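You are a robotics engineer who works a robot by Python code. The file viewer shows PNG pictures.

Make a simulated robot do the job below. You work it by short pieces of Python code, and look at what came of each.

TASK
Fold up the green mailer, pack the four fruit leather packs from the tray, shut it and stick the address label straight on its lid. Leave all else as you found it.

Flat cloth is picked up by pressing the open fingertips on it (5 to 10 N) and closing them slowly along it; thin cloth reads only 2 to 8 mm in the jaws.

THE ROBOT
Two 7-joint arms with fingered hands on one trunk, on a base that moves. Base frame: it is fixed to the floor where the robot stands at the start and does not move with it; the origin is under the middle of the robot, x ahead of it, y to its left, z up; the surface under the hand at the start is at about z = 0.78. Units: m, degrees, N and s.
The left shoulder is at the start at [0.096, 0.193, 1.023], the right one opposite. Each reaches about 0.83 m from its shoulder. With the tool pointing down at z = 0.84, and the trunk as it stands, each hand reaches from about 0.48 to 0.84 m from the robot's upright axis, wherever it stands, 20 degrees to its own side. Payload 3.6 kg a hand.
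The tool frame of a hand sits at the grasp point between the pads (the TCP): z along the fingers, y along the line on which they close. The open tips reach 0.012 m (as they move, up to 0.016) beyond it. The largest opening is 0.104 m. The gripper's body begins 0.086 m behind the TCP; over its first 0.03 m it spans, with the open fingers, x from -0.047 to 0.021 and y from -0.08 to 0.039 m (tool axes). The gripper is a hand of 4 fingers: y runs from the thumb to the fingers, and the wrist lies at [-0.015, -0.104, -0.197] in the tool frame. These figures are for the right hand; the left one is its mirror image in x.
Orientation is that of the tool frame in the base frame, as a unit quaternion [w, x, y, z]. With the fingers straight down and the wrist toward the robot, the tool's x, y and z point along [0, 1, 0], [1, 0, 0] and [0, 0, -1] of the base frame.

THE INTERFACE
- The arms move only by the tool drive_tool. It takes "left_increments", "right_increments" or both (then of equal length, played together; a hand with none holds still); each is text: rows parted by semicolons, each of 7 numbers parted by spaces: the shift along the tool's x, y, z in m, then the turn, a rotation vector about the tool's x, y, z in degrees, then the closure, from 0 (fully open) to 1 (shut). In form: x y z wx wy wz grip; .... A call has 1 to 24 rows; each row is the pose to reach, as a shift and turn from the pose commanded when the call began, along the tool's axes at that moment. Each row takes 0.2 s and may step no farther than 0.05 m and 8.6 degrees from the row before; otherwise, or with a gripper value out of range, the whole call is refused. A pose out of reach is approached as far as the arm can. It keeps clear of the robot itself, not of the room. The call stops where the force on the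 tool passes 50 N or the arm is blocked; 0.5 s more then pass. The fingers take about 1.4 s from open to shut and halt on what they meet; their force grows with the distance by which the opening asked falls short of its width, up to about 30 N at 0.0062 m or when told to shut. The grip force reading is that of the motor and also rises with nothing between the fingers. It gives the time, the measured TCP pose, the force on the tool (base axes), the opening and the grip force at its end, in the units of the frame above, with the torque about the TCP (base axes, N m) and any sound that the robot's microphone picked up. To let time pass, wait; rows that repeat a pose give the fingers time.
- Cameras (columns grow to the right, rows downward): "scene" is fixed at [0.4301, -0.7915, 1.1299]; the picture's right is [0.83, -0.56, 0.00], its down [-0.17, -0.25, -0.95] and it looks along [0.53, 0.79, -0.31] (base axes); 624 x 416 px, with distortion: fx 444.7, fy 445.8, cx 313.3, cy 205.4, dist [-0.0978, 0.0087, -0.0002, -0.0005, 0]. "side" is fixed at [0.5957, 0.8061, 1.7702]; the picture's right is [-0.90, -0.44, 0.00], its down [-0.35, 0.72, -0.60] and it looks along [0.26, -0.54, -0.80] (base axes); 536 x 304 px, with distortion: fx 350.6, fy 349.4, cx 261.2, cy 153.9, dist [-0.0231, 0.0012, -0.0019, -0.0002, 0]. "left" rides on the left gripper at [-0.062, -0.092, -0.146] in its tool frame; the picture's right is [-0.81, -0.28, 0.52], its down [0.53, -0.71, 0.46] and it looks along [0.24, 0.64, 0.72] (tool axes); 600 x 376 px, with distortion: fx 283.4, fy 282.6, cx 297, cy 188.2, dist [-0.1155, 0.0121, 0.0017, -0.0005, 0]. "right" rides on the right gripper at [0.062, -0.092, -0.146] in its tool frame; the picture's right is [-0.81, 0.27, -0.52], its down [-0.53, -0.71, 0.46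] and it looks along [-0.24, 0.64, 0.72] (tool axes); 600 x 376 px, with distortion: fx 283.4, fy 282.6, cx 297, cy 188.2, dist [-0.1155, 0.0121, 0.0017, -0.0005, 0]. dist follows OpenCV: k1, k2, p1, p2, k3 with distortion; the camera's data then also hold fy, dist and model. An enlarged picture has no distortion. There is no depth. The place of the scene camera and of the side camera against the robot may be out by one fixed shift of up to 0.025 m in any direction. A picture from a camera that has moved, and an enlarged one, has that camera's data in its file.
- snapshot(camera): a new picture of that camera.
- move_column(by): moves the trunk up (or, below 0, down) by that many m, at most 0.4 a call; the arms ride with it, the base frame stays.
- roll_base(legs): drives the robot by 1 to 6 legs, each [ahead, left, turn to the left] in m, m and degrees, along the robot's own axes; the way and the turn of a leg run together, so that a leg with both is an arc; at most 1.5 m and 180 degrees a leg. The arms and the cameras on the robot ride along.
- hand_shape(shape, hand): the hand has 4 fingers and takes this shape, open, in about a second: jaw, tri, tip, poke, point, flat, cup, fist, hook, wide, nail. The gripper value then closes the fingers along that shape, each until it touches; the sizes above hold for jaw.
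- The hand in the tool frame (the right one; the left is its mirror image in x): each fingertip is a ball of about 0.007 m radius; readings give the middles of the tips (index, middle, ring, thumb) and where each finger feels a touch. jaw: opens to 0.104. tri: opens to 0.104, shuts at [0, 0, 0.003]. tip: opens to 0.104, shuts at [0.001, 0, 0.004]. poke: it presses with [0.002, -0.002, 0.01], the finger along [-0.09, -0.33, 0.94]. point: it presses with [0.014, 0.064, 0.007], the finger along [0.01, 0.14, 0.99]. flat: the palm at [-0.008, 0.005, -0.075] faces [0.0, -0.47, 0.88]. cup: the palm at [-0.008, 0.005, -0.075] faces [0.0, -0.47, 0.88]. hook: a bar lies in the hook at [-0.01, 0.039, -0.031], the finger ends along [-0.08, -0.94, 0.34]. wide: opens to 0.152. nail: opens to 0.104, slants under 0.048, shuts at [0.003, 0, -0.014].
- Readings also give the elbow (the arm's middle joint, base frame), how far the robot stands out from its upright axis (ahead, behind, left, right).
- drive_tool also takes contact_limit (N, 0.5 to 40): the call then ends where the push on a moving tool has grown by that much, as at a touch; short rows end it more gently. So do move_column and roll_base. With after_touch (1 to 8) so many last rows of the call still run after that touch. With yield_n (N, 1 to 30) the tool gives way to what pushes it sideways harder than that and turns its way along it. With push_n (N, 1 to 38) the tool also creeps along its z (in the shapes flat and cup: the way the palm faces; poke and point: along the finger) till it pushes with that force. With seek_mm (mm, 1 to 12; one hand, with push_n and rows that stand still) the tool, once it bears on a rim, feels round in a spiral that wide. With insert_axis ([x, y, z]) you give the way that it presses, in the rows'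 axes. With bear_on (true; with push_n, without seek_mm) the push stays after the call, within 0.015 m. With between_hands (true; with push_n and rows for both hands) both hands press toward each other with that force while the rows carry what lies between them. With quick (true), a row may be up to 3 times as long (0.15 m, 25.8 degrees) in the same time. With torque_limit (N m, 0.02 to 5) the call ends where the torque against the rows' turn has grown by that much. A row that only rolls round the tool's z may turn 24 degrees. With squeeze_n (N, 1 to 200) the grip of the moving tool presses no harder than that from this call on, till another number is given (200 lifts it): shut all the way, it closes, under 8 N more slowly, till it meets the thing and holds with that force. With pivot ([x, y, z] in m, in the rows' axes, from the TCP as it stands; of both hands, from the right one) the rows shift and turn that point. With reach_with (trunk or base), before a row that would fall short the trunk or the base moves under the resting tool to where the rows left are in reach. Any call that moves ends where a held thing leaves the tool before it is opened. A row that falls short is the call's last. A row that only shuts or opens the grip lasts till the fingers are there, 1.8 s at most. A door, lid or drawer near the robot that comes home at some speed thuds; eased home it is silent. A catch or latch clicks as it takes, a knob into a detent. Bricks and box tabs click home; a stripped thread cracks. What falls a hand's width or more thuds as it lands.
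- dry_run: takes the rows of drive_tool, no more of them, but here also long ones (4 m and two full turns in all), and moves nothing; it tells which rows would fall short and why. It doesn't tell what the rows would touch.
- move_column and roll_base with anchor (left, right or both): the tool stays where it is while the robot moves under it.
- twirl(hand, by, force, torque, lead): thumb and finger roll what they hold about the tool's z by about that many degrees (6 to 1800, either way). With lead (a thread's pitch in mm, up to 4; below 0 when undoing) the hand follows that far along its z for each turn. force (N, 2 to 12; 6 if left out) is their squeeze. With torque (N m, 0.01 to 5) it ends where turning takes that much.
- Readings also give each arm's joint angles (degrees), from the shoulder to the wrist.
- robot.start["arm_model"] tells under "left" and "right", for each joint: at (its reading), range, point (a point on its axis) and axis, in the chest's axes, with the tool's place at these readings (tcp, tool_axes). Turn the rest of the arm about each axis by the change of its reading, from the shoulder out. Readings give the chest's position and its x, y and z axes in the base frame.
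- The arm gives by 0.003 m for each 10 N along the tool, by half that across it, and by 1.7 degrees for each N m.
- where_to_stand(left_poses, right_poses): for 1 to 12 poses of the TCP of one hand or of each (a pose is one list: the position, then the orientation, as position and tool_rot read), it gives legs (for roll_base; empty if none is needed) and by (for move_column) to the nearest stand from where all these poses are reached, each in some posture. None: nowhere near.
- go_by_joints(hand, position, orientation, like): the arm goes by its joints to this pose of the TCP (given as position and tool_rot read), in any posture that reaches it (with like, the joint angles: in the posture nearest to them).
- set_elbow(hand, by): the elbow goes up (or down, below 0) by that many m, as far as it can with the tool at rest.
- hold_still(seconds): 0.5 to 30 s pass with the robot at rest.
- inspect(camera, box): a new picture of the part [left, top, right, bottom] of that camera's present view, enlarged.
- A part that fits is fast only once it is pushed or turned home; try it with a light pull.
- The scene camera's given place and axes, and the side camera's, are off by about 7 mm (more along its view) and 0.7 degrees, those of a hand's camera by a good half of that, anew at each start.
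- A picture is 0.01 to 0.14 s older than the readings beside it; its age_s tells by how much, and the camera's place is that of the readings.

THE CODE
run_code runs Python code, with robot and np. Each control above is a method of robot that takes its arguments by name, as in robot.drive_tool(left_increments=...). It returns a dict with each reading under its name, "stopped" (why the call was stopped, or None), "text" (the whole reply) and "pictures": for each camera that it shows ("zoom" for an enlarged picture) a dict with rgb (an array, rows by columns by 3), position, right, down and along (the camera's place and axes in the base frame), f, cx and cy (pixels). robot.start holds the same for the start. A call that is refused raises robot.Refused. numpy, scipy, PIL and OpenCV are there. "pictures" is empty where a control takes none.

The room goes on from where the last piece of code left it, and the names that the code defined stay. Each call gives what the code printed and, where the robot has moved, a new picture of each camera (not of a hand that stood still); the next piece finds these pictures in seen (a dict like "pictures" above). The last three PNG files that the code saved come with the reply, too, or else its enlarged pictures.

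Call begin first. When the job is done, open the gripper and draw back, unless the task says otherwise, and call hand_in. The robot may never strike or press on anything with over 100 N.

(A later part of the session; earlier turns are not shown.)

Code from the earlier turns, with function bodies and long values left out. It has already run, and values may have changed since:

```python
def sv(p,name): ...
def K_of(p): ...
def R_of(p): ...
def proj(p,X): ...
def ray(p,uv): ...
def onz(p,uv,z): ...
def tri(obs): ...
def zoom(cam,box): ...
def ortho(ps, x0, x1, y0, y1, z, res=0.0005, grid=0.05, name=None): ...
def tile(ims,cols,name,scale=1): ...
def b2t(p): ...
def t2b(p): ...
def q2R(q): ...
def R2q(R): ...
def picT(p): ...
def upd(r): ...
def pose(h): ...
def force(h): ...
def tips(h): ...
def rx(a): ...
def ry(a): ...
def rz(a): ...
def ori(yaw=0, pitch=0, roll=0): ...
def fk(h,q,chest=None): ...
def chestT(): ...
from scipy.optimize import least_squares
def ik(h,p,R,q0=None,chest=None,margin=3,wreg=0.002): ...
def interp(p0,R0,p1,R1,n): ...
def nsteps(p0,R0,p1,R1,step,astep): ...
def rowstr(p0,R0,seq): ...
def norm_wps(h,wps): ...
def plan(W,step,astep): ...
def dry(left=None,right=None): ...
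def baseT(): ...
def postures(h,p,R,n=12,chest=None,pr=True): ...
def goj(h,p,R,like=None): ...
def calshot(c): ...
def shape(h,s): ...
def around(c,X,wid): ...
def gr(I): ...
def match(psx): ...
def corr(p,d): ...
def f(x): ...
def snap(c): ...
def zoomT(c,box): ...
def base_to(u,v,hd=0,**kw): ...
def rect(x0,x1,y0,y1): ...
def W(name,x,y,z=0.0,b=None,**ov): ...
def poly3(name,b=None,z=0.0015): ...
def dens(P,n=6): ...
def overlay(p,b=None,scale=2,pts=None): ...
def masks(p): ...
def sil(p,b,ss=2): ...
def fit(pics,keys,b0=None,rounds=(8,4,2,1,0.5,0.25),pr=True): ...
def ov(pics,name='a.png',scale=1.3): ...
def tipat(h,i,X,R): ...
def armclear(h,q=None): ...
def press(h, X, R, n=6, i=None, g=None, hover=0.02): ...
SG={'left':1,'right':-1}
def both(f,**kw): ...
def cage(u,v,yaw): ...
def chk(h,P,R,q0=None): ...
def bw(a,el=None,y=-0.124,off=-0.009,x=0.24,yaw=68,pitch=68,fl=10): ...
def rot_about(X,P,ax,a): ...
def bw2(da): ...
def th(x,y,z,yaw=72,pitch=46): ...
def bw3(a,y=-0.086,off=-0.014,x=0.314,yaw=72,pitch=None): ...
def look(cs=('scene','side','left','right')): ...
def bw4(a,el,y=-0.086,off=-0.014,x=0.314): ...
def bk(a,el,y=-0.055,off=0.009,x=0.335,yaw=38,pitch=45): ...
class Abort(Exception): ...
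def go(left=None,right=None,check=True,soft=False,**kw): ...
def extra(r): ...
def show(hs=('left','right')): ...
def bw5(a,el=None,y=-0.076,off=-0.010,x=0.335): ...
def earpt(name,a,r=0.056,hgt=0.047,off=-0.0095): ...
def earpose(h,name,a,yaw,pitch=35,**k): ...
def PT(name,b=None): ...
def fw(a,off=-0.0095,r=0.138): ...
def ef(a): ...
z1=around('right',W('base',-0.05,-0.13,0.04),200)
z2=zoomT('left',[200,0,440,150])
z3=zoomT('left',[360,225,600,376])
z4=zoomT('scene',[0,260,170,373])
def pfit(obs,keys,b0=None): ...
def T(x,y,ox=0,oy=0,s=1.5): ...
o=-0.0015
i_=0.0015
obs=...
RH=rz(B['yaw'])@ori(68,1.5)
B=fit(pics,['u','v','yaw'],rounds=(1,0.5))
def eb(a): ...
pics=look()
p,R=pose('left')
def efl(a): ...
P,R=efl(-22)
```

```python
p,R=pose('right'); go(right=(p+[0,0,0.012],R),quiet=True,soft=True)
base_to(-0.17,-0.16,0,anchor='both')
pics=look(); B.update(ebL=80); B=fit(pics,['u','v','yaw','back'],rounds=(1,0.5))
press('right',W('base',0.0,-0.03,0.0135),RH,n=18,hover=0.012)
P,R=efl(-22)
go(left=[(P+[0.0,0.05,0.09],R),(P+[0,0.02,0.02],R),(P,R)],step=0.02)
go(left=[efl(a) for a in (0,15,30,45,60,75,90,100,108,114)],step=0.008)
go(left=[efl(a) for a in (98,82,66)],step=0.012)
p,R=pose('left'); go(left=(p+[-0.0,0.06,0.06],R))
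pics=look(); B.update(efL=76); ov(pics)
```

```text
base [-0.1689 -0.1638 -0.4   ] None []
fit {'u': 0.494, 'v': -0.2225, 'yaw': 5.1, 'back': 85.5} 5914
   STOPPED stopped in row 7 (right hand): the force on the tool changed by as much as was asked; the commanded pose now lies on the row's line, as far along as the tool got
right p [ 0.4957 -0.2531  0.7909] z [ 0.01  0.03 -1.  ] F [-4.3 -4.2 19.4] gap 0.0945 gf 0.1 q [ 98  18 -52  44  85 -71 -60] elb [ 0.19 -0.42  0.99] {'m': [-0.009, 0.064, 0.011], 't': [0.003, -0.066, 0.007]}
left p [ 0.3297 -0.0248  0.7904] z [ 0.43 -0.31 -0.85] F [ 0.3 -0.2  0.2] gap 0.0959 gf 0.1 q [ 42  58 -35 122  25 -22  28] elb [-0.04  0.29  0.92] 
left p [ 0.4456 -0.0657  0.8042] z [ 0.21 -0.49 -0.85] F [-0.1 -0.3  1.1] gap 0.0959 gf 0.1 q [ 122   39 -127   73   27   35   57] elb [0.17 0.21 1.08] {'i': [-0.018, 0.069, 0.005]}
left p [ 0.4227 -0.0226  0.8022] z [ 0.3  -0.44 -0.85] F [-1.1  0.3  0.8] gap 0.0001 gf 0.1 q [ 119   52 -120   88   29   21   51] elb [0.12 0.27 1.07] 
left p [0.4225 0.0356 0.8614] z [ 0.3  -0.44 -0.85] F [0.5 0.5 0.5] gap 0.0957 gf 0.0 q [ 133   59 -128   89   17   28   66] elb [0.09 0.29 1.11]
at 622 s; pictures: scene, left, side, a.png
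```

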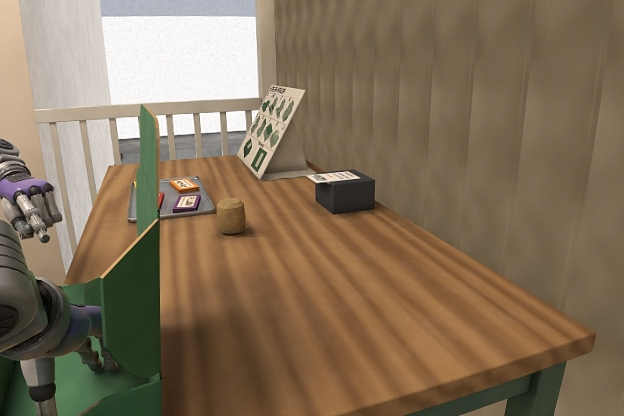

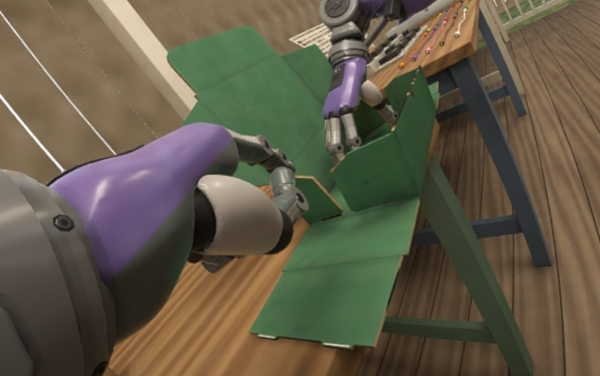

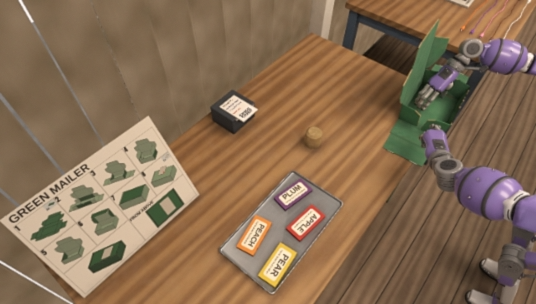

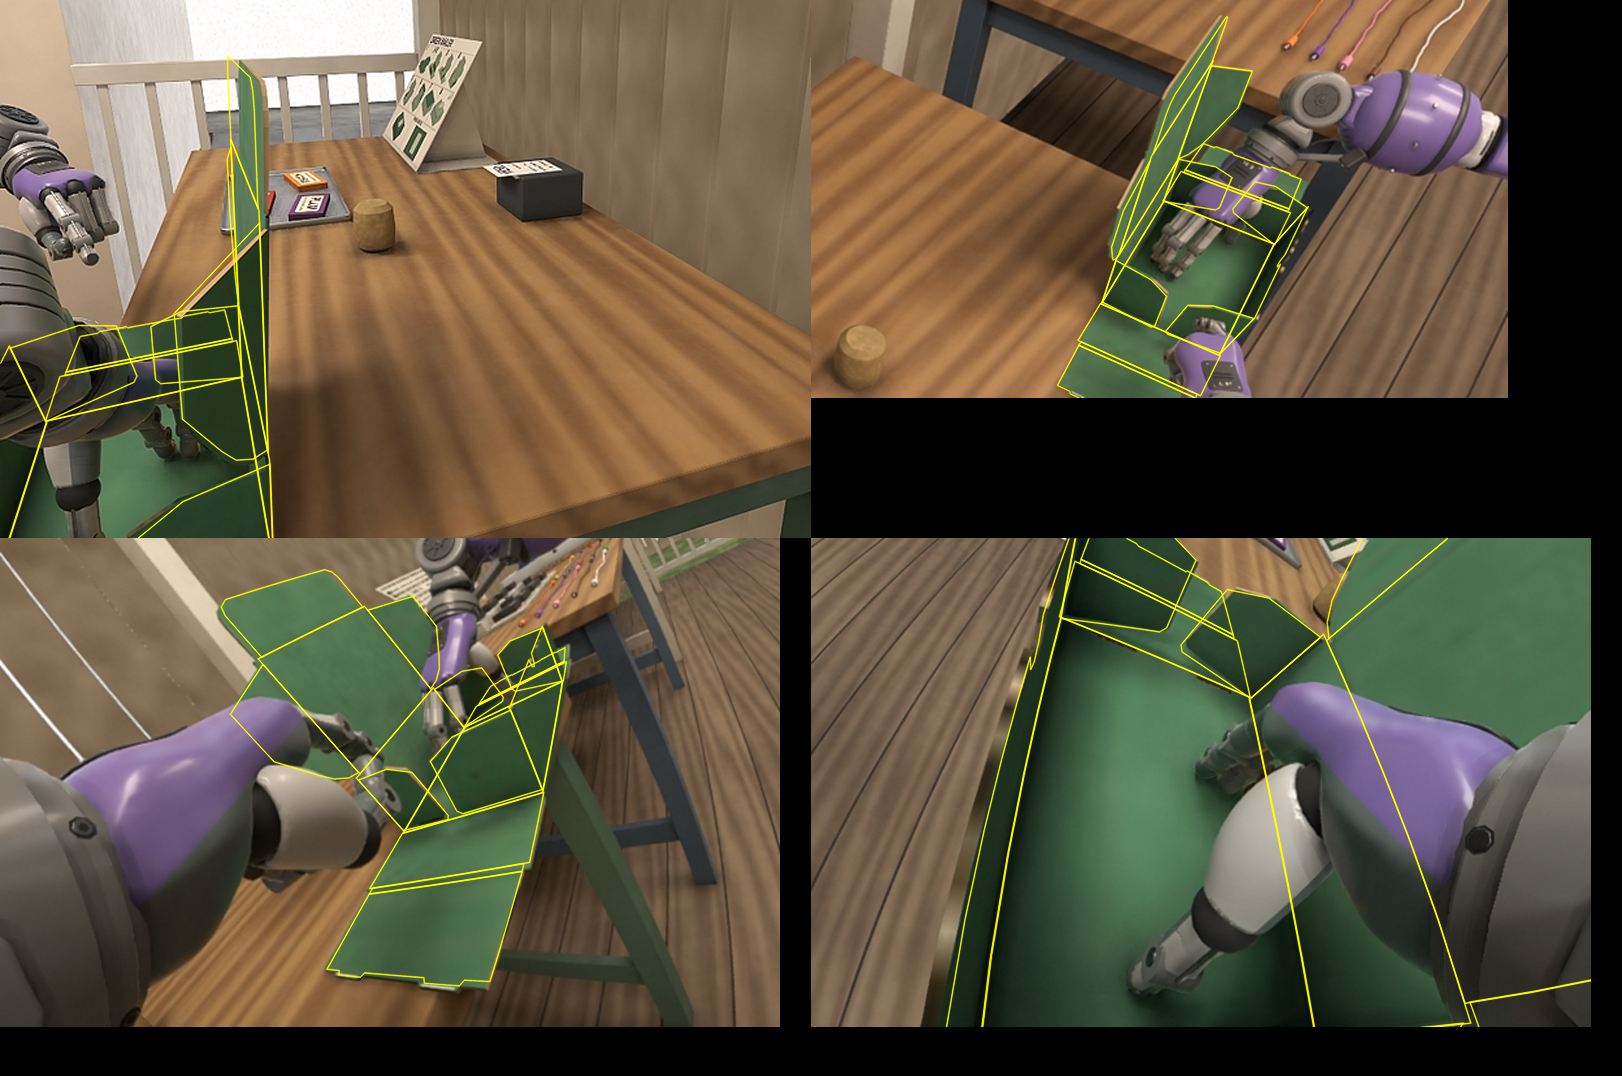

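```python
B.update(u=0.493,v=-0.2225,back=82)
def sA(a,x=-0.063,off=-0.010):
    R=rz(B['yaw'])@ori(np.interp(a,[0,85],[-15,-35]),np.interp(a,[0,85],[58,45]))
    return (tipat('left',0,W('outL',x,0.187,off,outL=a),R),R)
P,R=sA(0,off=-0.028)
go(left=[(P+[-0.06,0.02,0.15],R),(P+[-0.05,0,0],R)],step=0.02); print(armclear('left'))
go(left=(P,R),step=0.008,contact_limit=4); print(tips('left')[0])
go(left=[sA(a) for a in (0,10,20,35,50,65,78,86)],step=0.007)
pics=look(); B.update(outL=84); B=fit(pics,['outL','spL'],rounds=(2,1)); ov(pics)
```

```text
left p [ 0.3322 -0.024   0.6986] z [ 0.84 -0.15 -0.53] F [-0.1 -0.7 -0.8] gap 0.0957 gf 0.0 q [15  9 -9 98  6 16  0] elb [-0.16  0.07  0.79] 
{'elbow': ([-0.16, 0.08], -0.038), 'fore': ([-0.02, 0.05], -0.109), 'wrist': ([0.12, 0.03], -0.119), 'w2': ([0.17, 0.02], -0.109), 'cam': ([0.15, -0.05], -0.105)}
left p [ 0.3845 -0.0199  0.6992] z [ 0.83 -0.15 -0.53] F [0.1 0.8 0.4] gap 0.0957 gf 0.0 q [ 24   9 -10  91   6  14   1] elb [-0.11  0.07  0.79] 
[ 0.4154 -0.0394  0.7527]
left p [ 0.3848 -0.0576  0.7997] z [ 0.61 -0.35 -0.71] F [ 0.2  2.  -1.2] gap 0.0 gf 0.1 q [ 38  36 -24 114  23 -18  12] elb [-0.04  0.2   0.84] {'i': [-0.019, 0.068, 0.005]}
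fit {'outL': 94.5, 'spL': 1.5} 7677
at 637 s; pictures: scene, left, side, a.png
```

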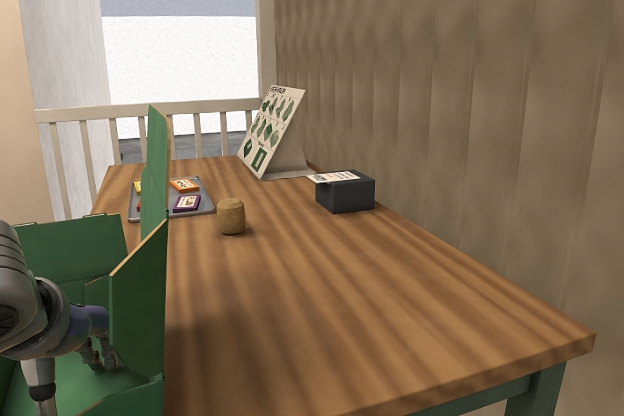

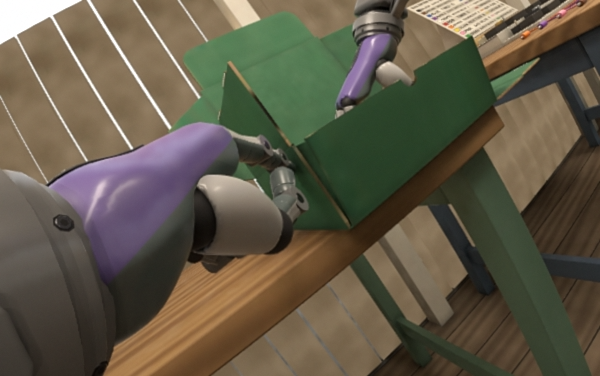

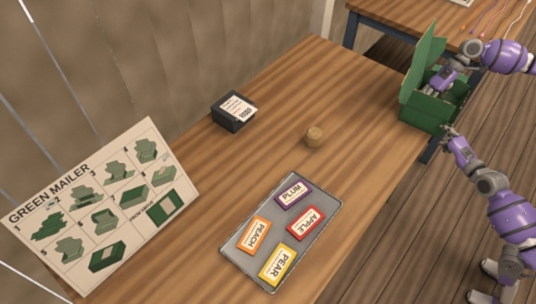

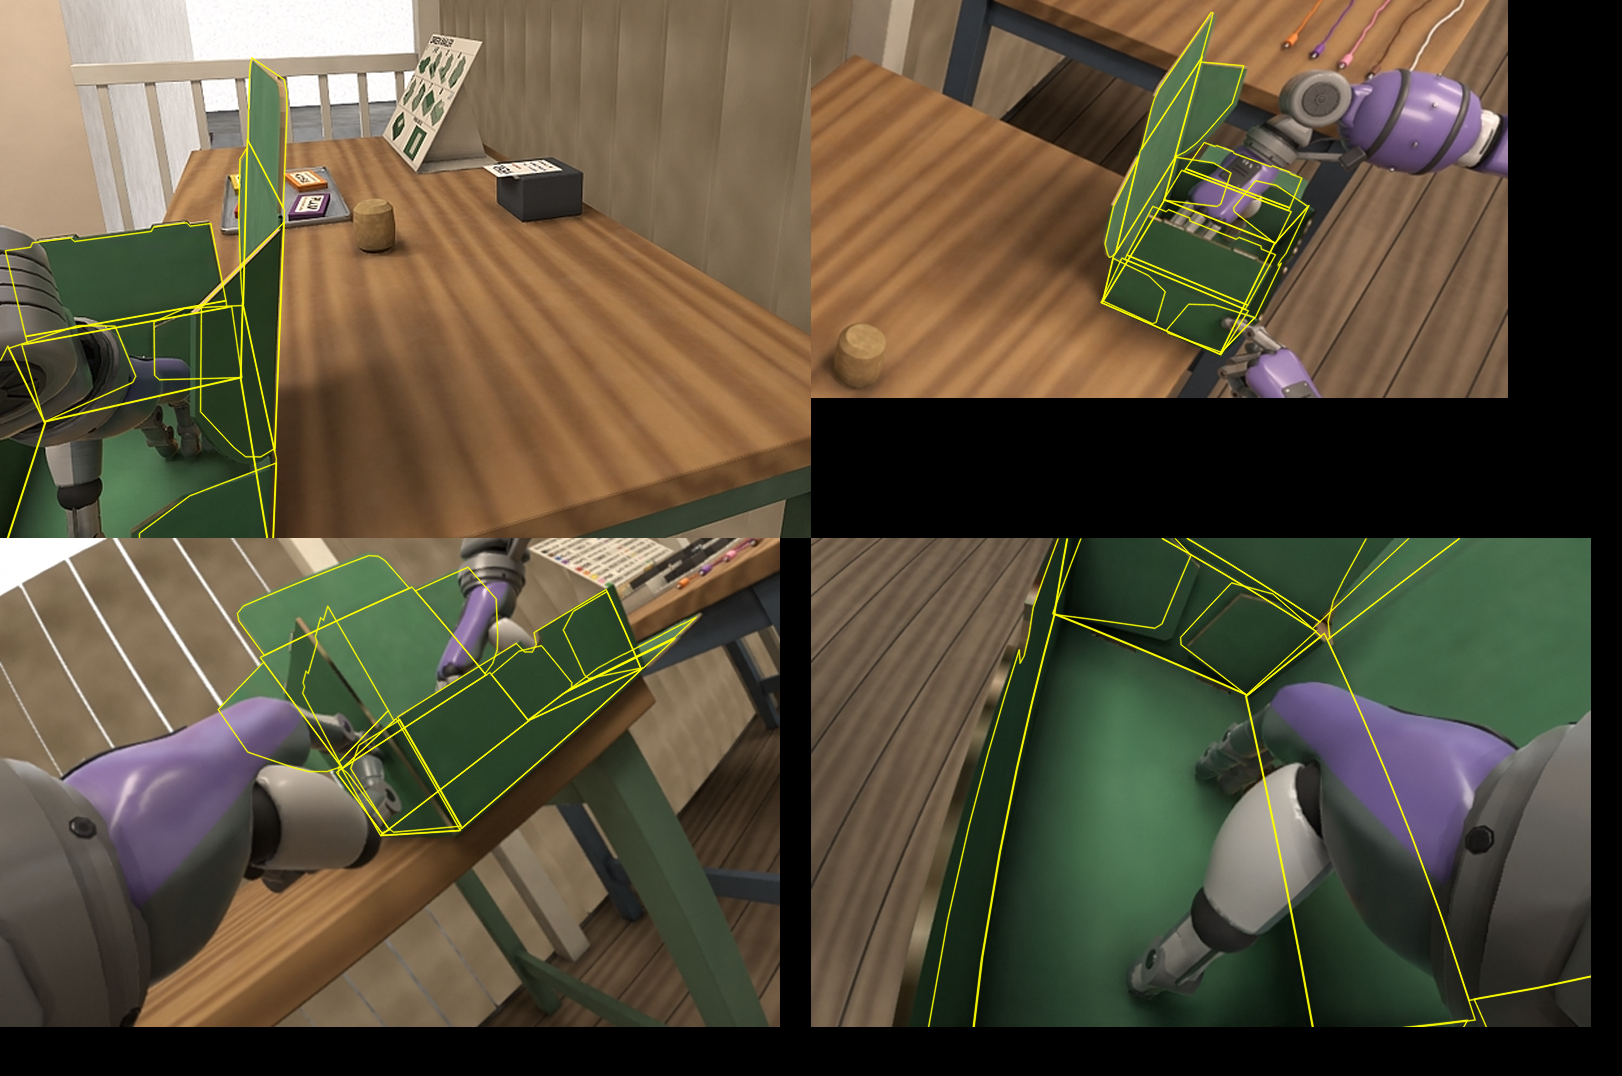

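```python
B.update(outL=58,spL=0,back=81,front=79)
go(left=[sA(a) for a in (72,58,46)],step=0.014,quiet=True)
p,R=pose('left'); go(left=[(p+[-0.03,0.05,0.02],R),([0.38,0.10,0.92],ori(-60,35))])
shape('left','jaw')
p,R=pose('right'); go(right=(p+[0,0,0.012],R),quiet=True,soft=True)
base_to(-0.03,-0.16,0,anchor='both')
r=upd(robot.set_elbow(hand='left',by=0.10)); show()
pics=look(); B=fit(pics,['u','v','yaw','back','front','outL'],rounds=(2,0.7)); ov(pics)
def jawtips(c): # finger line and thumb in the tool frame (y,z)
    return np.array([0,0.0595-0.052*c,0.004]),np.array([0,-0.0595+0.052*c,0.003])
def roll(h,psi,h1=90,c=0.3,pitch=25,r=0.055,off=0.0095,x=-0.002,yaw=83):
    s=SG[h]; n='L' if s>0 else 'R'
    sp=min(psi*0.55,90); X=W('in'+n,x,s*(0.205+r),-off,**{'out'+n:h1,'sp'+n:sp,'in'+n:psi-sp})
    R=rz(B['yaw'])@ori(-s*yaw,pitch); f=jawtips(c)[0]+np.array([s*0.011,0,0])
    return (X-R@f,R,c)
def rel(X): return rz(-B['yaw'])@(np.array(X)-np.array([B['u'],B['v'],0.7805]))
PH=[dict(psi=0,h1=50,pitch=40),dict(psi=10,h1=70,pitch=36),dict(psi=22,h1=88,pitch=32),dict(psi=45,pitch=30),dict(psi=70,pitch=28),dict(psi=90,pitch=25,c=0.3),dict(psi=110,pitch=18,c=0.4),dict(psi=130,pitch=12,c=0.5),dict(psi=150,pitch=8,c=0.64),dict(psi=165,pitch=6,c=0.76),dict(psi=180,pitch=5,c=0.88)]
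q=None
for k in PH:
    P,R,c=roll('left',**k); f,t=jawtips(c); q,e,a=ik('left',P,R,q); print(k,'fing',rel(P+R@f)[1:],'thumb',rel(P+R@t),np.round(q),round(e,4))
```

```text
left p [0.383  0.1014 0.9203] z [ 0.28 -0.5  -0.82] F [0.2 0.4 0.2] gap 0.0 gf 0.0 q [106  74 -83  89 -21  45  95] elb [0.02 0.32 1.07] 
base [-0.0322 -0.1557  0.5   ] None []
left p [0.3843 0.1    0.9204] z [ 0.28 -0.5  -0.82] F [ 0.   0.8 -0.1] gap 0.0949 gf 0.0 q [ 27 114 -29 119  29  41  48] elb [0.08 0.33 1.21] 
right p [ 0.4957 -0.2523  0.7938] z [ 0.    0.02 -1.  ] F [-0.6 -1.1  0.1] gap 0.1018 gf 0.1 q [ 81  42 -51  97  81 -68 -32] elb [ 0.25 -0.53  0.95] 
fit {'u': 0.4957, 'v': -0.2239, 'yaw': 4.9, 'back': 84.0, 'front': 79, 'outL': 60.0} 8795
{'psi': 0, 'h1': 50, 'pitch': 40} fing [0.2172 0.1008] thumb [-0.0212  0.2846  0.0451] [-34. 126.  22.  93.  35.  57.  41.] 0.0
{'psi': 10, 'h1': 70, 'pitch': 36} fing [0.1678 0.1326] thumb [-0.0216  0.2389  0.0818] [-26. 130.  22. 102.  37.  47.  45.] 0.0
{'psi': 22, 'h1': 88, 'pitch': 32} fing [0.1124 0.1404] thumb [-0.0221  0.1868  0.0947] [-25. 137.  27. 106.  41.  37.  46.] 0.0
{'psi': 45, 'pitch': 30} fing [0.0854 0.131 ] thumb [-0.0222  0.1614  0.088 ] [-27. 140.  30. 107.  44.  32.  45.] 0.0
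{'psi': 70, 'pitch': 28} fing [0.0673 0.1125] thumb [-0.0224  0.1447  0.0722] [-30. 143.  32. 106.  45.  28.  44.] 0.0
{'psi': 90, 'pitch': 25, 'c': 0.3} fing [0.0593 0.0934] thumb [-0.0227  0.1387  0.0572] [-33. 144.  35. 105.  41.  24.  47.] 0.0
{'psi': 110, 'pitch': 18, 'c': 0.4} fing [0.0582 0.0729] thumb [-0.0219  0.1316  0.0499] [-36. 144.  41. 104.  13.  17.  75.] 0.0
{'psi': 130, 'pitch': 12, 'c': 0.5} fing [0.064  0.0533] thumb [-0.0209  0.1293  0.0403] [-39. 144.  47. 103. -22.  17. 108.] 0.0
{'psi': 150, 'pitch': 8, 'c': 0.64} fing [0.076  0.0368] thumb [-0.0193  0.1276  0.0305] [-42. 144.  50. 102. -41.  19. 126.] 0.0
{'psi': 165, 'pitch': 6, 'c': 0.76} fing [0.0881 0.0278] thumb [-0.0178  0.1276  0.0247] [-43. 144.  51. 102. -46.  21. 130.] 0.0
{'psi': 180, 'pitch': 5, 'c': 0.88} fing [0.102  0.0232] thumb [-0.0163  0.1292  0.0218] [-43. 144.  50. 101. -46.  22. 130.] 0.0
at 652 s; pictures: scene, right, left, side, a.png
```

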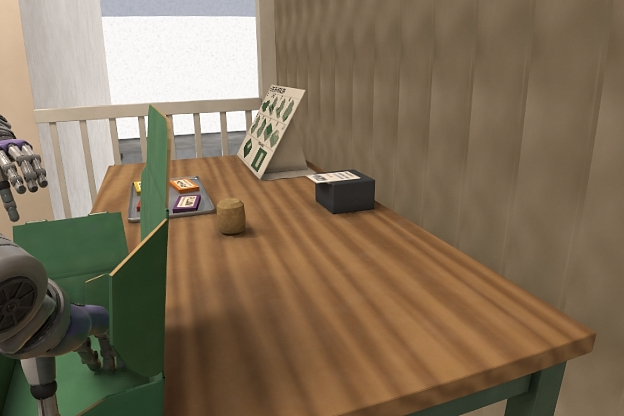

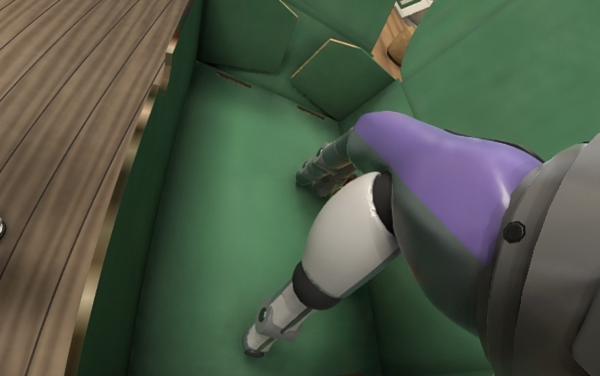

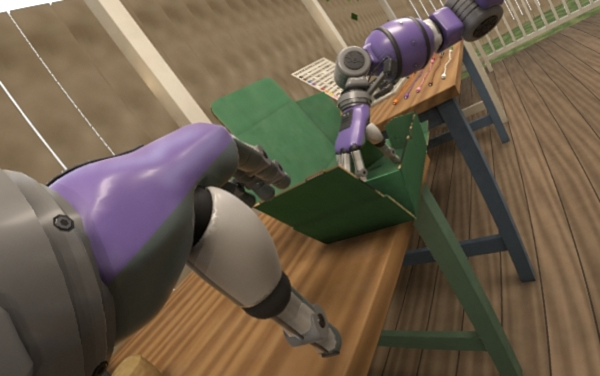

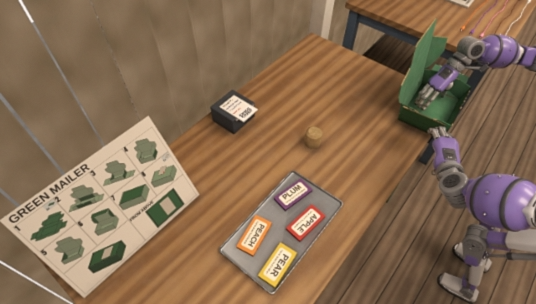

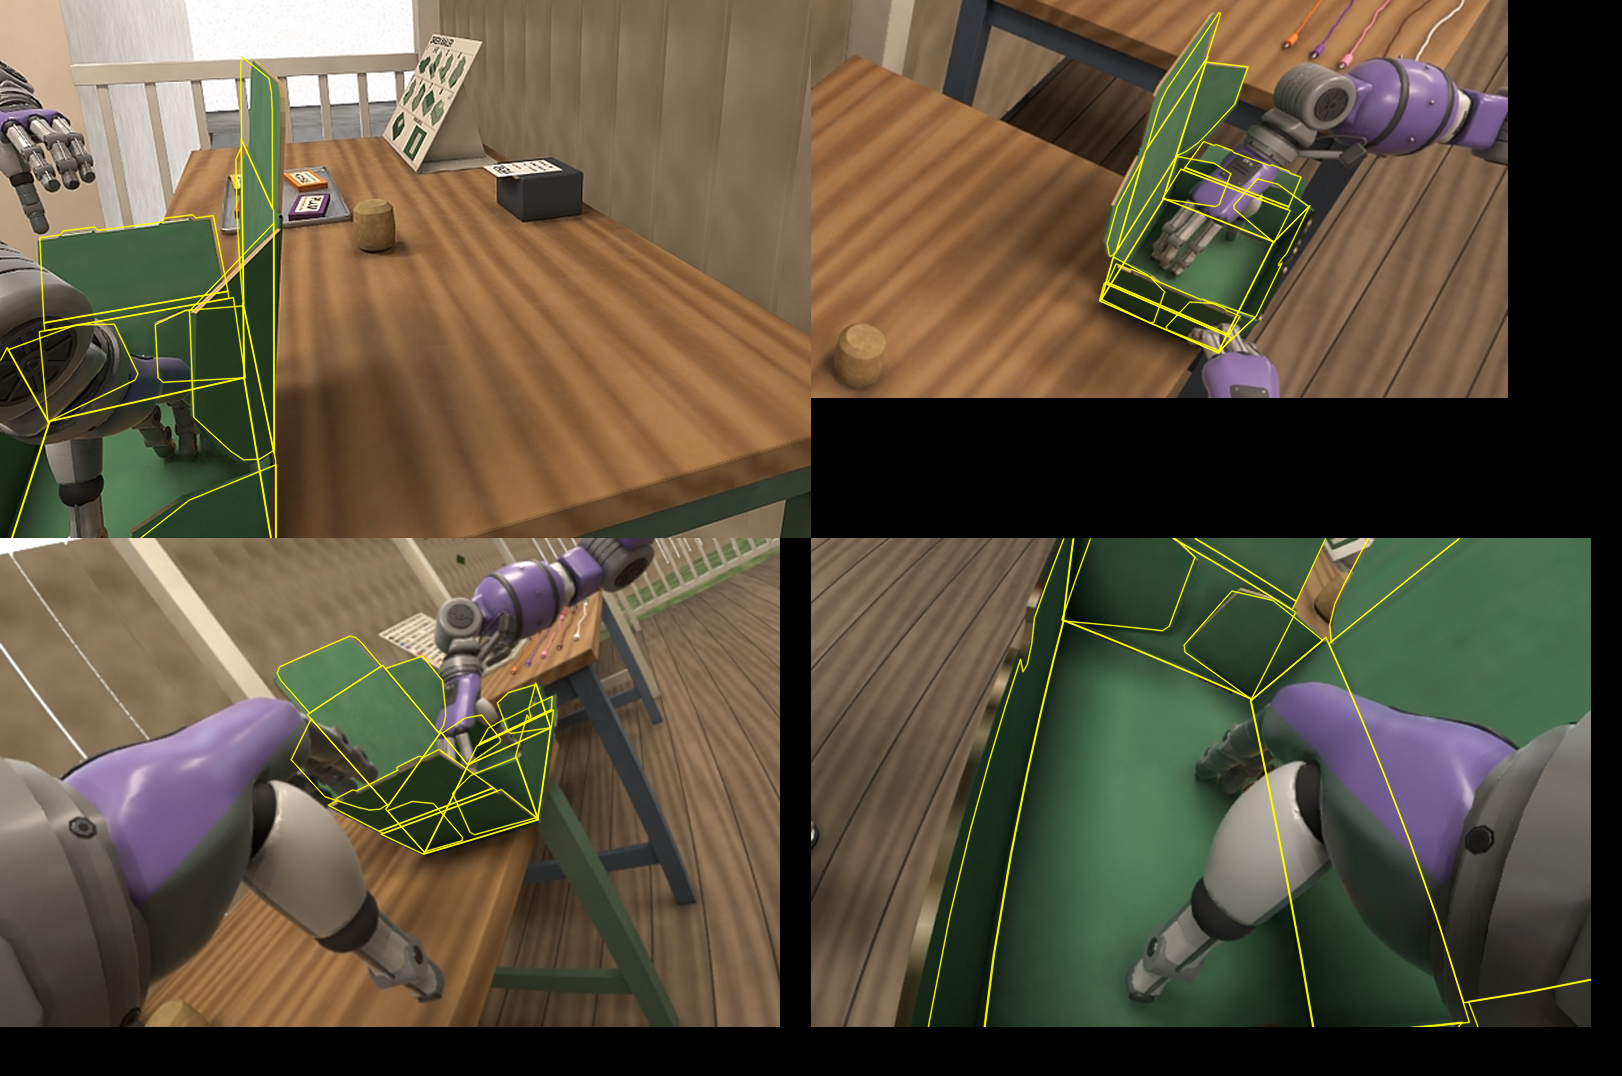

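```python
B.update(u=0.494,v=-0.223,back=82,front=77)
go(left=([0.42,0.13,0.96],ori(-66,30)),quiet=True)
goj('left',[0.42,0.13,0.97],ori(-70,30),[65,60,-35,95,130,-55,-75])
p,R=pose('right'); go(right=(p+[0,0,0.008],R),quiet=True,soft=True)
press('right',W('base',0.0,-0.044,0.0135),RH,n=20,hover=0.012)
PH=[dict(psi=0,h1=48,pitch=40),dict(psi=10,h1=70,pitch=36),dict(psi=22,h1=88,pitch=32),dict(psi=45,pitch=30),dict(psi=70,pitch=28),dict(psi=90,pitch=25,c=0.3),dict(psi=110,pitch=18,c=0.37),dict(psi=130,pitch=12,c=0.47),dict(psi=150,pitch=8,c=0.60),dict(psi=165,pitch=6,c=0.72),dict(psi=180,pitch=5,c=0.86)]
P,R,c=roll('left',x=0.003,**PH[0])
go(left=[(P+[0,0.04,0.05],R,c),(P+[0,0.015,0.0],R,c),(P,R,c)],step=0.015); print(armclear('left'))
go(left=[roll('left',x=0.003,**k) for k in PH[1:4]],step=0.007)
pics=look(); B.update(outL=90,spL=25,inL=20); ov(pics,'b.png')
go(left=[roll('left',x=0.003,**k) for k in PH[4:6]],step=0.007)
pics=look(); B.update(outL=90,spL=50,inL=40); ov(pics)
```

```text
[]
left p [0.4213 0.1294 0.9697] z [ 0.17 -0.47 -0.87] F [-0.6  0.4 -0.2] gap 0.0949 gf 0.0 q [ 44  81  -5 102 142 -64 -68] elb [0.08 0.34 1.05] 
   STOPPED stopped in row 7 (right hand): the force on the tool changed by as much as was asked; the commanded pose now lies on the row's line, as far along as the tool got
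right p [ 0.4987 -0.2661  0.7932] z [ 0.02  0.04 -1.  ] F [-3.5 -2.8 20.8] gap 0.0978 gf 0.0 q [ 80  43 -50  96  82 -67 -35] elb [ 0.24 -0.54  0.95] {'m': [-0.008, 0.061, 0.012], 't': [0.001, -0.061, 0.007]}
left p [0.4611 0.0319 0.8522] z [ 0.13 -0.63 -0.77] F [0.5 0.1 0.9] gap 0.0725 gf 0.1 q [ 56  52 -22  90 129 -67 -78] elb [0.15 0.28 0.93] 
{'elbow': ([0.15, 0.28], 0.093), 'fore': ([0.3, 0.27], 0.075), 'wrist': ([0.43, 0.24], 0.103), 'w2': ([0.44, 0.18], 0.095), 'cam': ([0.37, 0.18], 0.102)}
left p [ 0.4715 -0.0995  0.8955] z [ 0.1  -0.49 -0.87] F [-0.8  1.1  1.7] gap 0.0725 gf 0.1 q [ 74  46 -40 104 106 -55 -47] elb [0.22 0.25 0.94] {'i': [-0.01, 0.048, 0.011]}
left p [ 0.4732 -0.1239  0.857 ] z [ 0.09 -0.42 -0.9 ] F [0.3 1.7 2.6] gap 0.0717 gf 0.0 q [ 75  42 -46 104  97 -53 -43] elb [0.23 0.23 0.93] {'m': [0.008, 0.045, 0.012]}
at 679 s; pictures: scene, right, left, side, b.png, a.png
```

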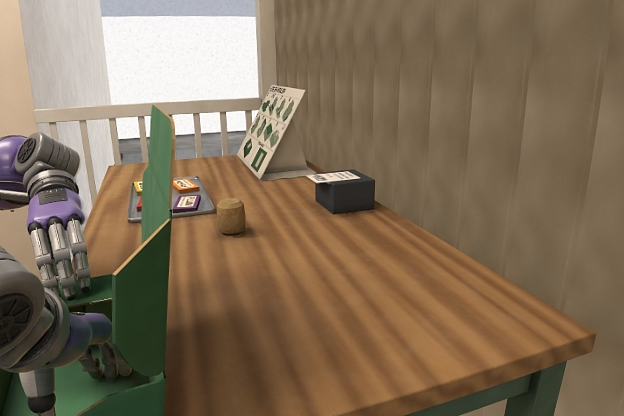

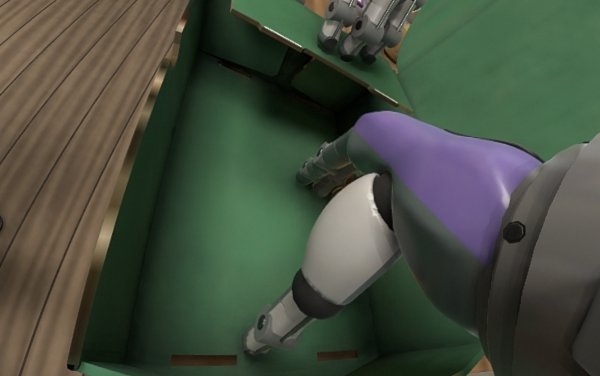

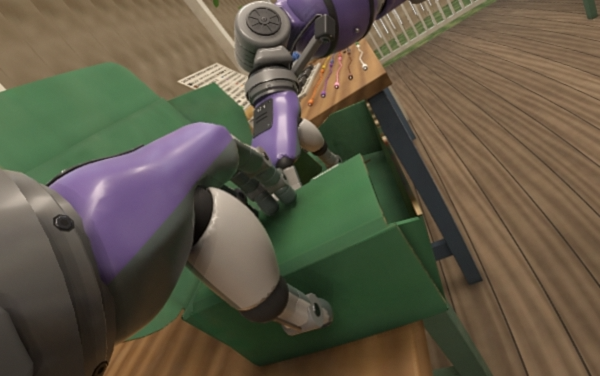

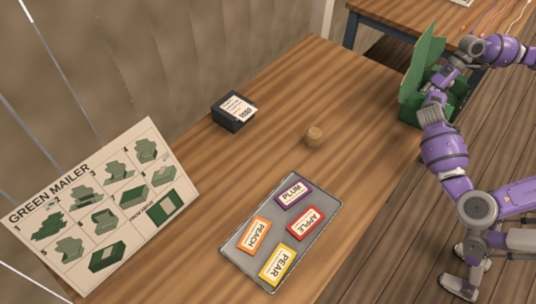

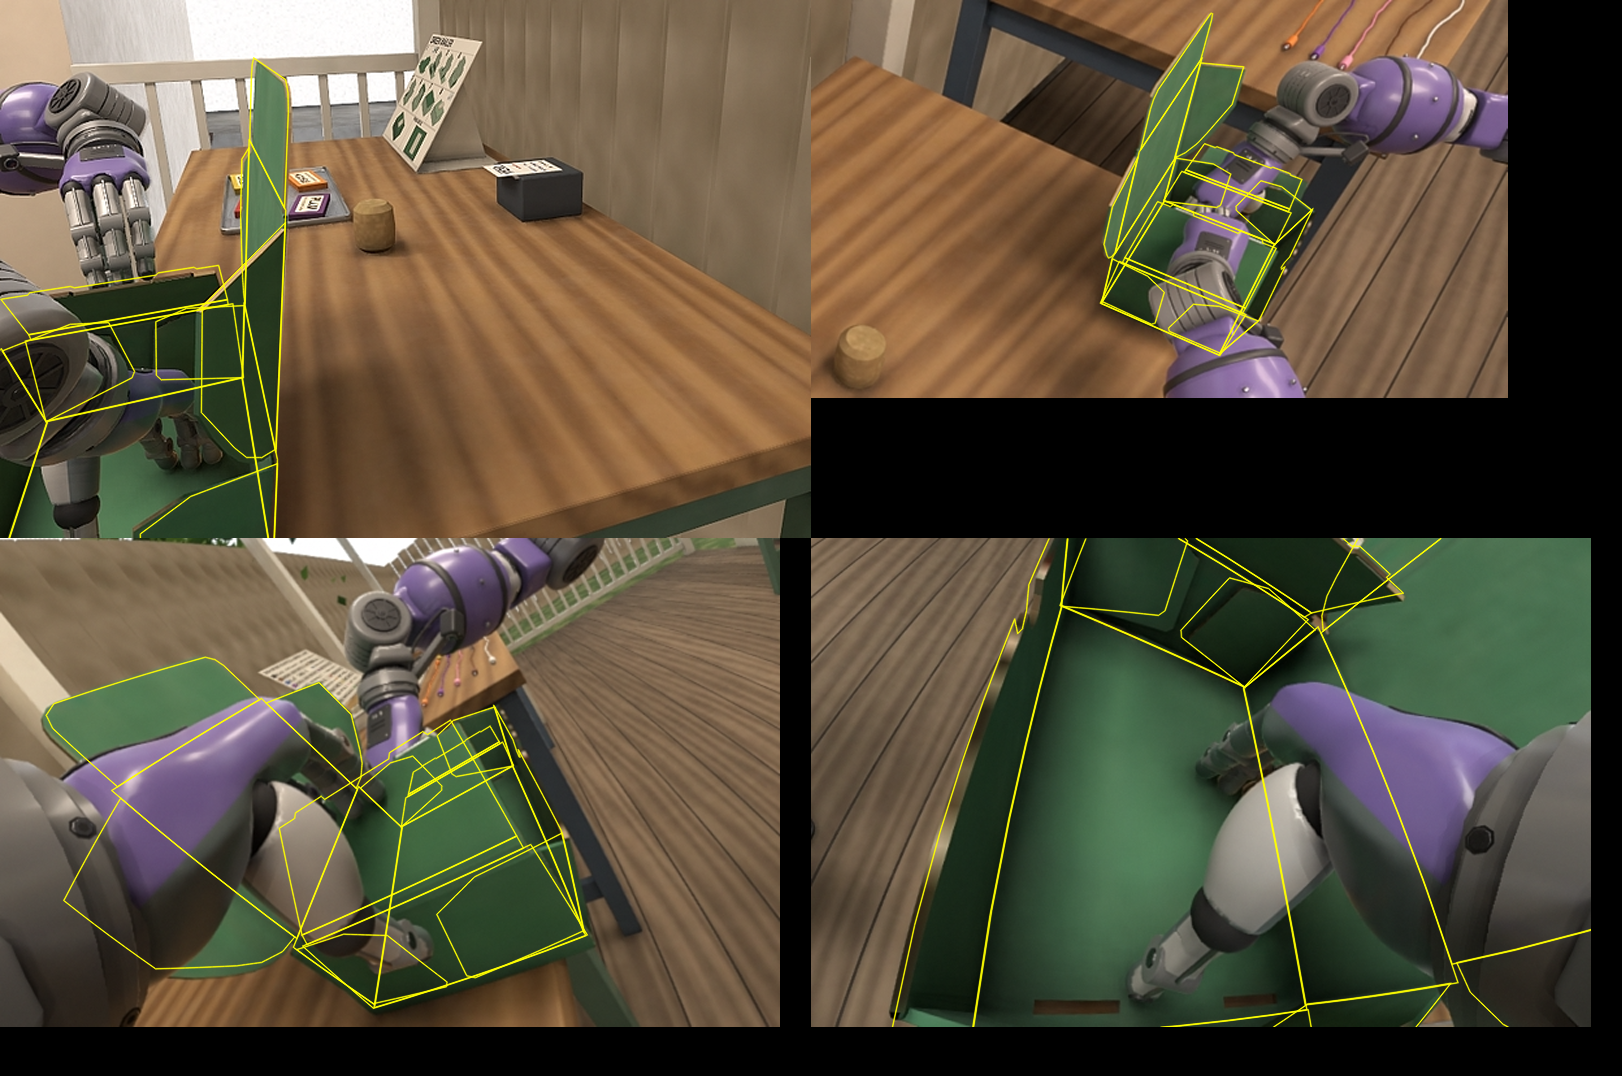

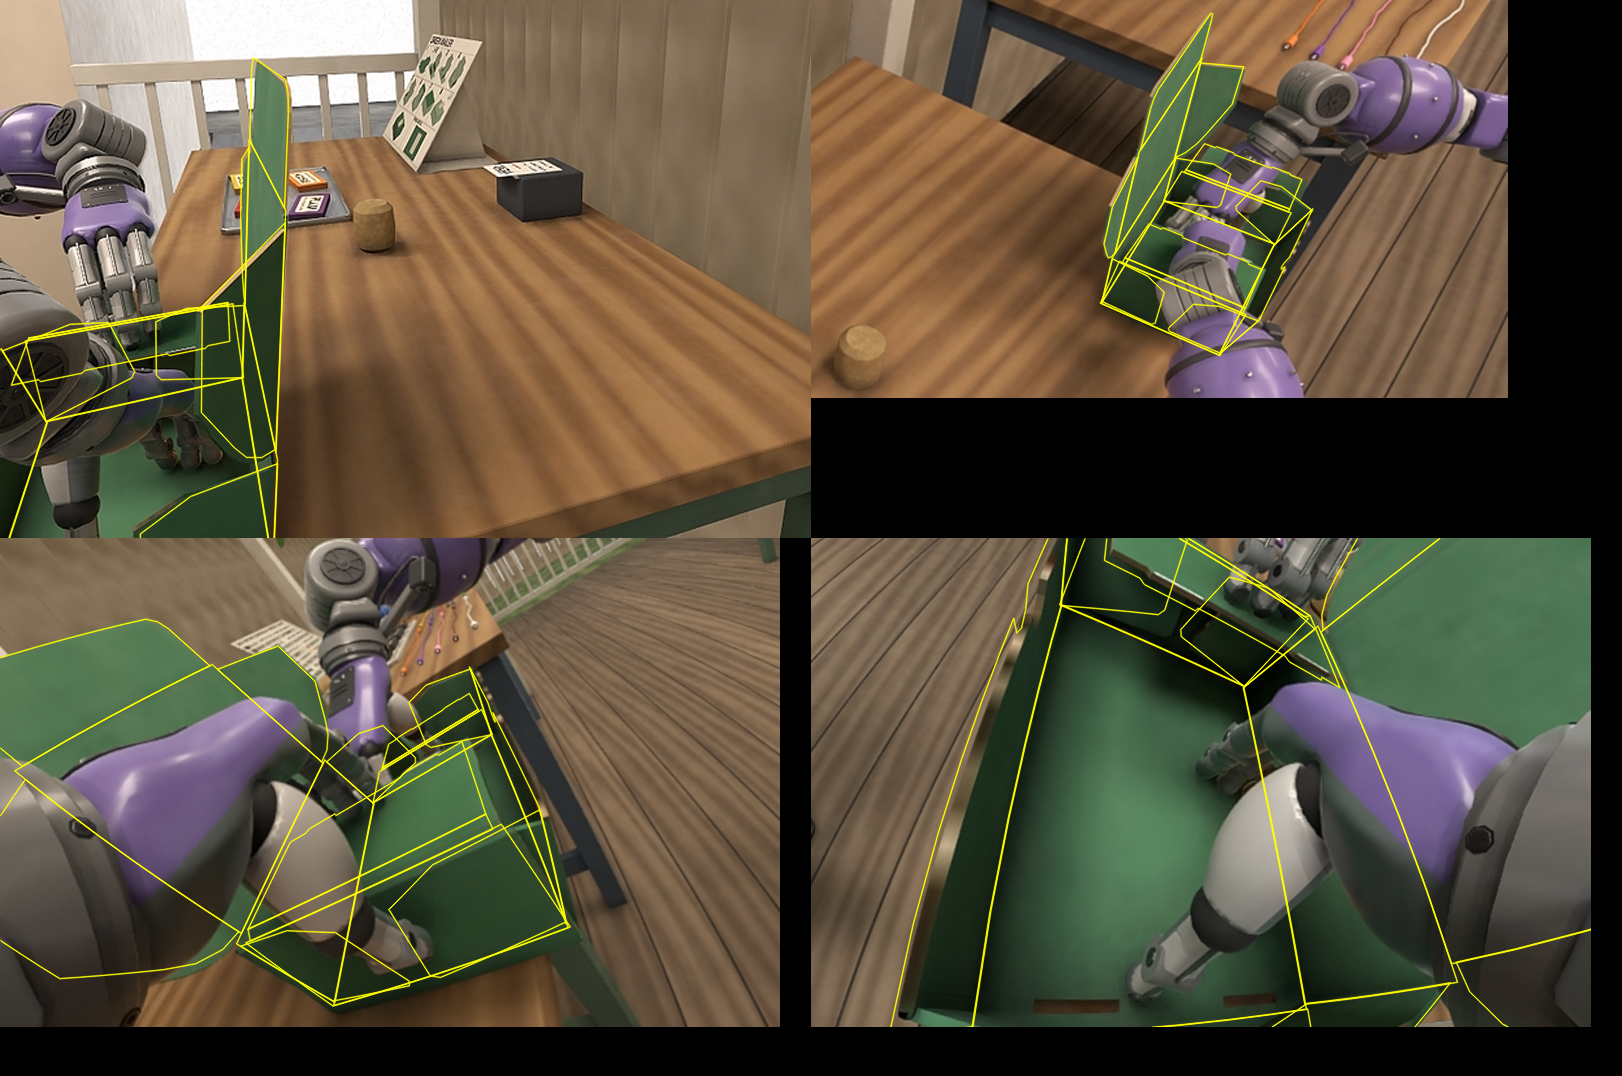

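```python
print(PH); print(B); show()
look()
```

```text
[{'psi': 0, 'h1': 48, 'pitch': 40}, {'psi': 10, 'h1': 70, 'pitch': 36}, {'psi': 22, 'h1': 88, 'pitch': 32}, {'psi': 45, 'pitch': 30}, {'psi': 70, 'pitch': 28}, {'psi': 90, 'pitch': 25, 'c': 0.3}, {'psi': 110, 'pitch': 18, 'c': 0.37}, {'psi': 130, 'pitch': 12, 'c': 0.47}, {'psi': 150, 'pitch': 8, 'c': 0.6}, {'psi': 165, 'pitch': 6, 'c': 0.72}, {'psi': 180, 'pitch': 5, 'c': 0.86}]
{'u': 0.494, 'v': -0.223, 'yaw': 4.899152298727568, 'front': 77, 'back': 82, 'lid': 0, 'tuck': 0, 'efL': 76, 'ebL': 80, 'flL': 0.0, 'outL': 90, 'spL': 50, 'inL': 40, 'efR': 73.88675277104777, 'ebR': 75.65164700498869, 'flR': 39.0, 'outR': 0, 'spR': -0.75, 'inR': 0.0}
left p [ 0.4732 -0.1239  0.857 ] z [ 0.09 -0.42 -0.9 ] F [0.3 1.7 2.6] gap 0.0717 gf 0.0 q [ 75  42 -46 104  97 -53 -43] elb [0.23 0.23 0.93] {'m': [0.008, 0.045, 0.012]}
right p [ 0.4988 -0.2664  0.7923] z [ 0.02  0.03 -1.  ] F [-3.8 -3.  20.5] gap 0.0951 gf 0.0 q [ 80  43 -50  96  82 -67 -35] elb [ 0.24 -0.54  0.95] {'m': [-0.008, 0.062, 0.011], 't': [0.003, -0.066, 0.007]}
at 681 s; pictures: 927_zoom.png, 929_zoom.png
```

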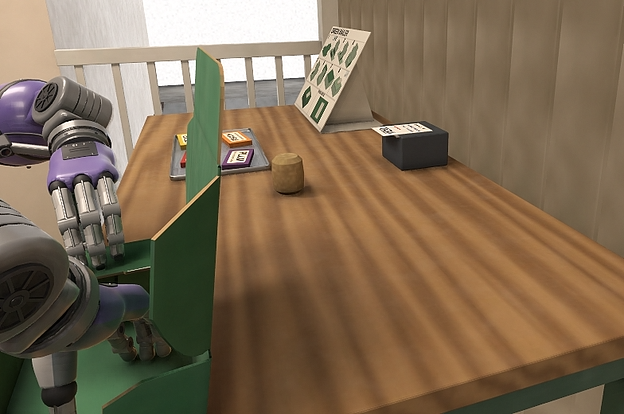

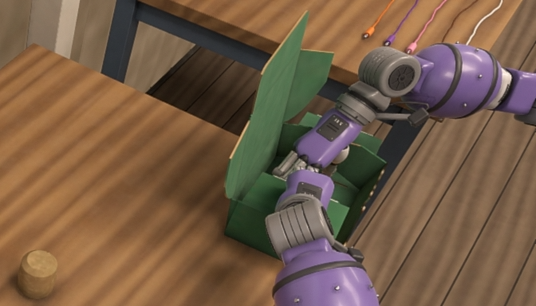

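```python
for k in PH[6:8]:
    go(left=[roll('left',x=0.003,**k)],step=0.005)
    show()
```

```text
left p [ 0.4723 -0.1268  0.8459] z [ 0.06 -0.29 -0.95] F [0.1 0.1 3. ] gap 0.0645 gf 0.0 q [ 80  40 -50 103  90 -58 -35] elb [0.25 0.22 0.94] {'m': [0.016, 0.039, 0.012]}
left p [ 0.4723 -0.1268  0.8459] z [ 0.06 -0.29 -0.95] F [0.1 0.1 3. ] gap 0.0645 gf 0.0 q [ 80  40 -50 103  90 -58 -35] elb [0.25 0.22 0.94] {'m': [0.016, 0.039, 0.012]}
right p [ 0.4989 -0.2664  0.7925] z [ 0.02  0.03 -1.  ] F [-3.9 -2.5 21.6] gap 0.0948 gf 0.1 q [ 80  43 -50  96  82 -67 -35] elb [ 0.24 -0.54  0.95] {'m': [-0.008, 0.062, 0.012], 't': [0.003, -0.065, 0.007]}
left p [ 0.4732 -0.1247  0.833 ] z [ 0.05 -0.21 -0.98] F [-1.4  2.2  6.8] gap 0.0555 gf 5.7 q [ 83  39 -53 102  86 -61 -33] elb [0.26 0.21 0.95] {'i': [-0.005, 0.03, 0.008], 'm': [0.015, 0.036, 0.011], 'r': [0.028, 0.03, 0.004], 't': [0.0, -0.029, 0.004]}
left p [ 0.4732 -0.1247  0.833 ] z [ 0.05 -0.21 -0.98] F [-1.4  2.2  6.8] gap 0.0555 gf 5.7 q [ 83  39 -53 102  86 -61 -33] elb [0.26 0.21 0.95] {'i': [-0.005, 0.03, 0.008], 'm': [0.015, 0.036, 0.011], 'r': [0.028, 0.03, 0.004], 't': [0.0, -0.029, 0.004]}
right p [ 0.4989 -0.2663  0.7923] z [ 0.02  0.03 -1.  ] F [-2.6 -3.5 20.2] gap 0.0948 gf 0.0 q [ 80  43 -50  96  82 -67 -35] elb [ 0.24 -0.54  0.95] {'m': [-0.009, 0.062, 0.011], 't': [0.003, -0.066, 0.007]}
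at 686 s; pictures: scene, left, side
```

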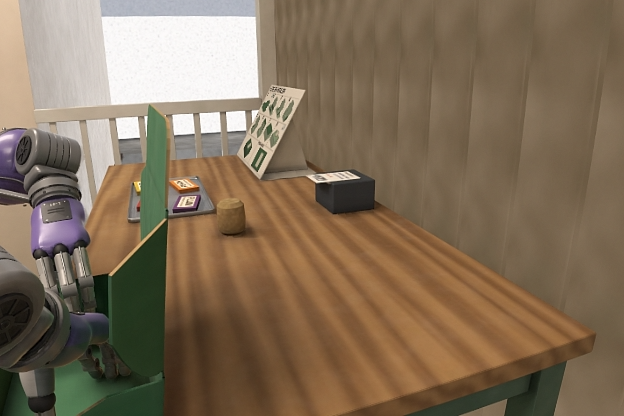

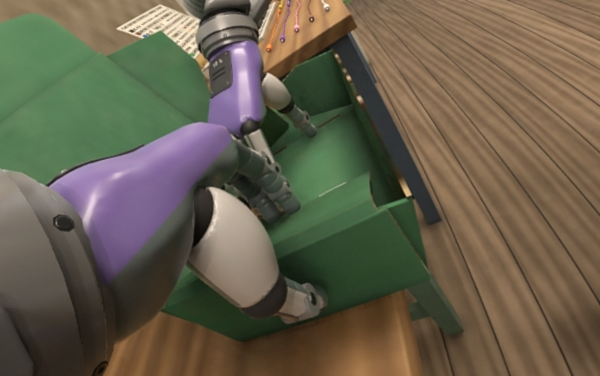

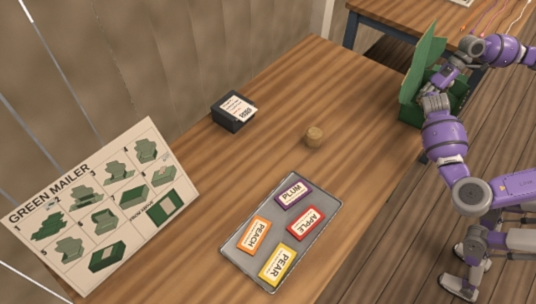

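```python
for k in PH[8:10]:
    r=go(left=[roll('left',x=0.003,**k)],step=0.004)
    print([l for l in r['text'].split('\n') if 'sound' in l.lower() or 'click' in l.lower()])
```

```text
left p [ 0.4738 -0.1237  0.8225] z [ 0.03 -0.15 -0.99] F [-0.5  0.1 15.1] gap 0.0519 gf 4.9 q [ 84  38 -55 101  84 -63 -32] elb [0.26 0.21 0.95] {'i': [-0.006, 0.028, 0.006], 'm': [0.014, 0.034, 0.01], 'r': [0.029, 0.03, 0.004], 't': [-0.001, -0.027, 0.003]}
[]
left p [ 0.4737 -0.1189  0.8164] z [ 0.04 -0.13 -0.99] F [-2.5 -7.2 25.5] gap 0.053 gf 5.1 q [ 84  38 -55 101  84 -63 -32] elb [0.26 0.21 0.95] {'i': [-0.005, 0.032, 0.006], 'm': [0.014, 0.038, 0.01], 'r': [0.027, 0.034, 0.003], 't': [-0.001, -0.022, 0.004]}
[]
at 691 s; pictures: scene, left, side
```

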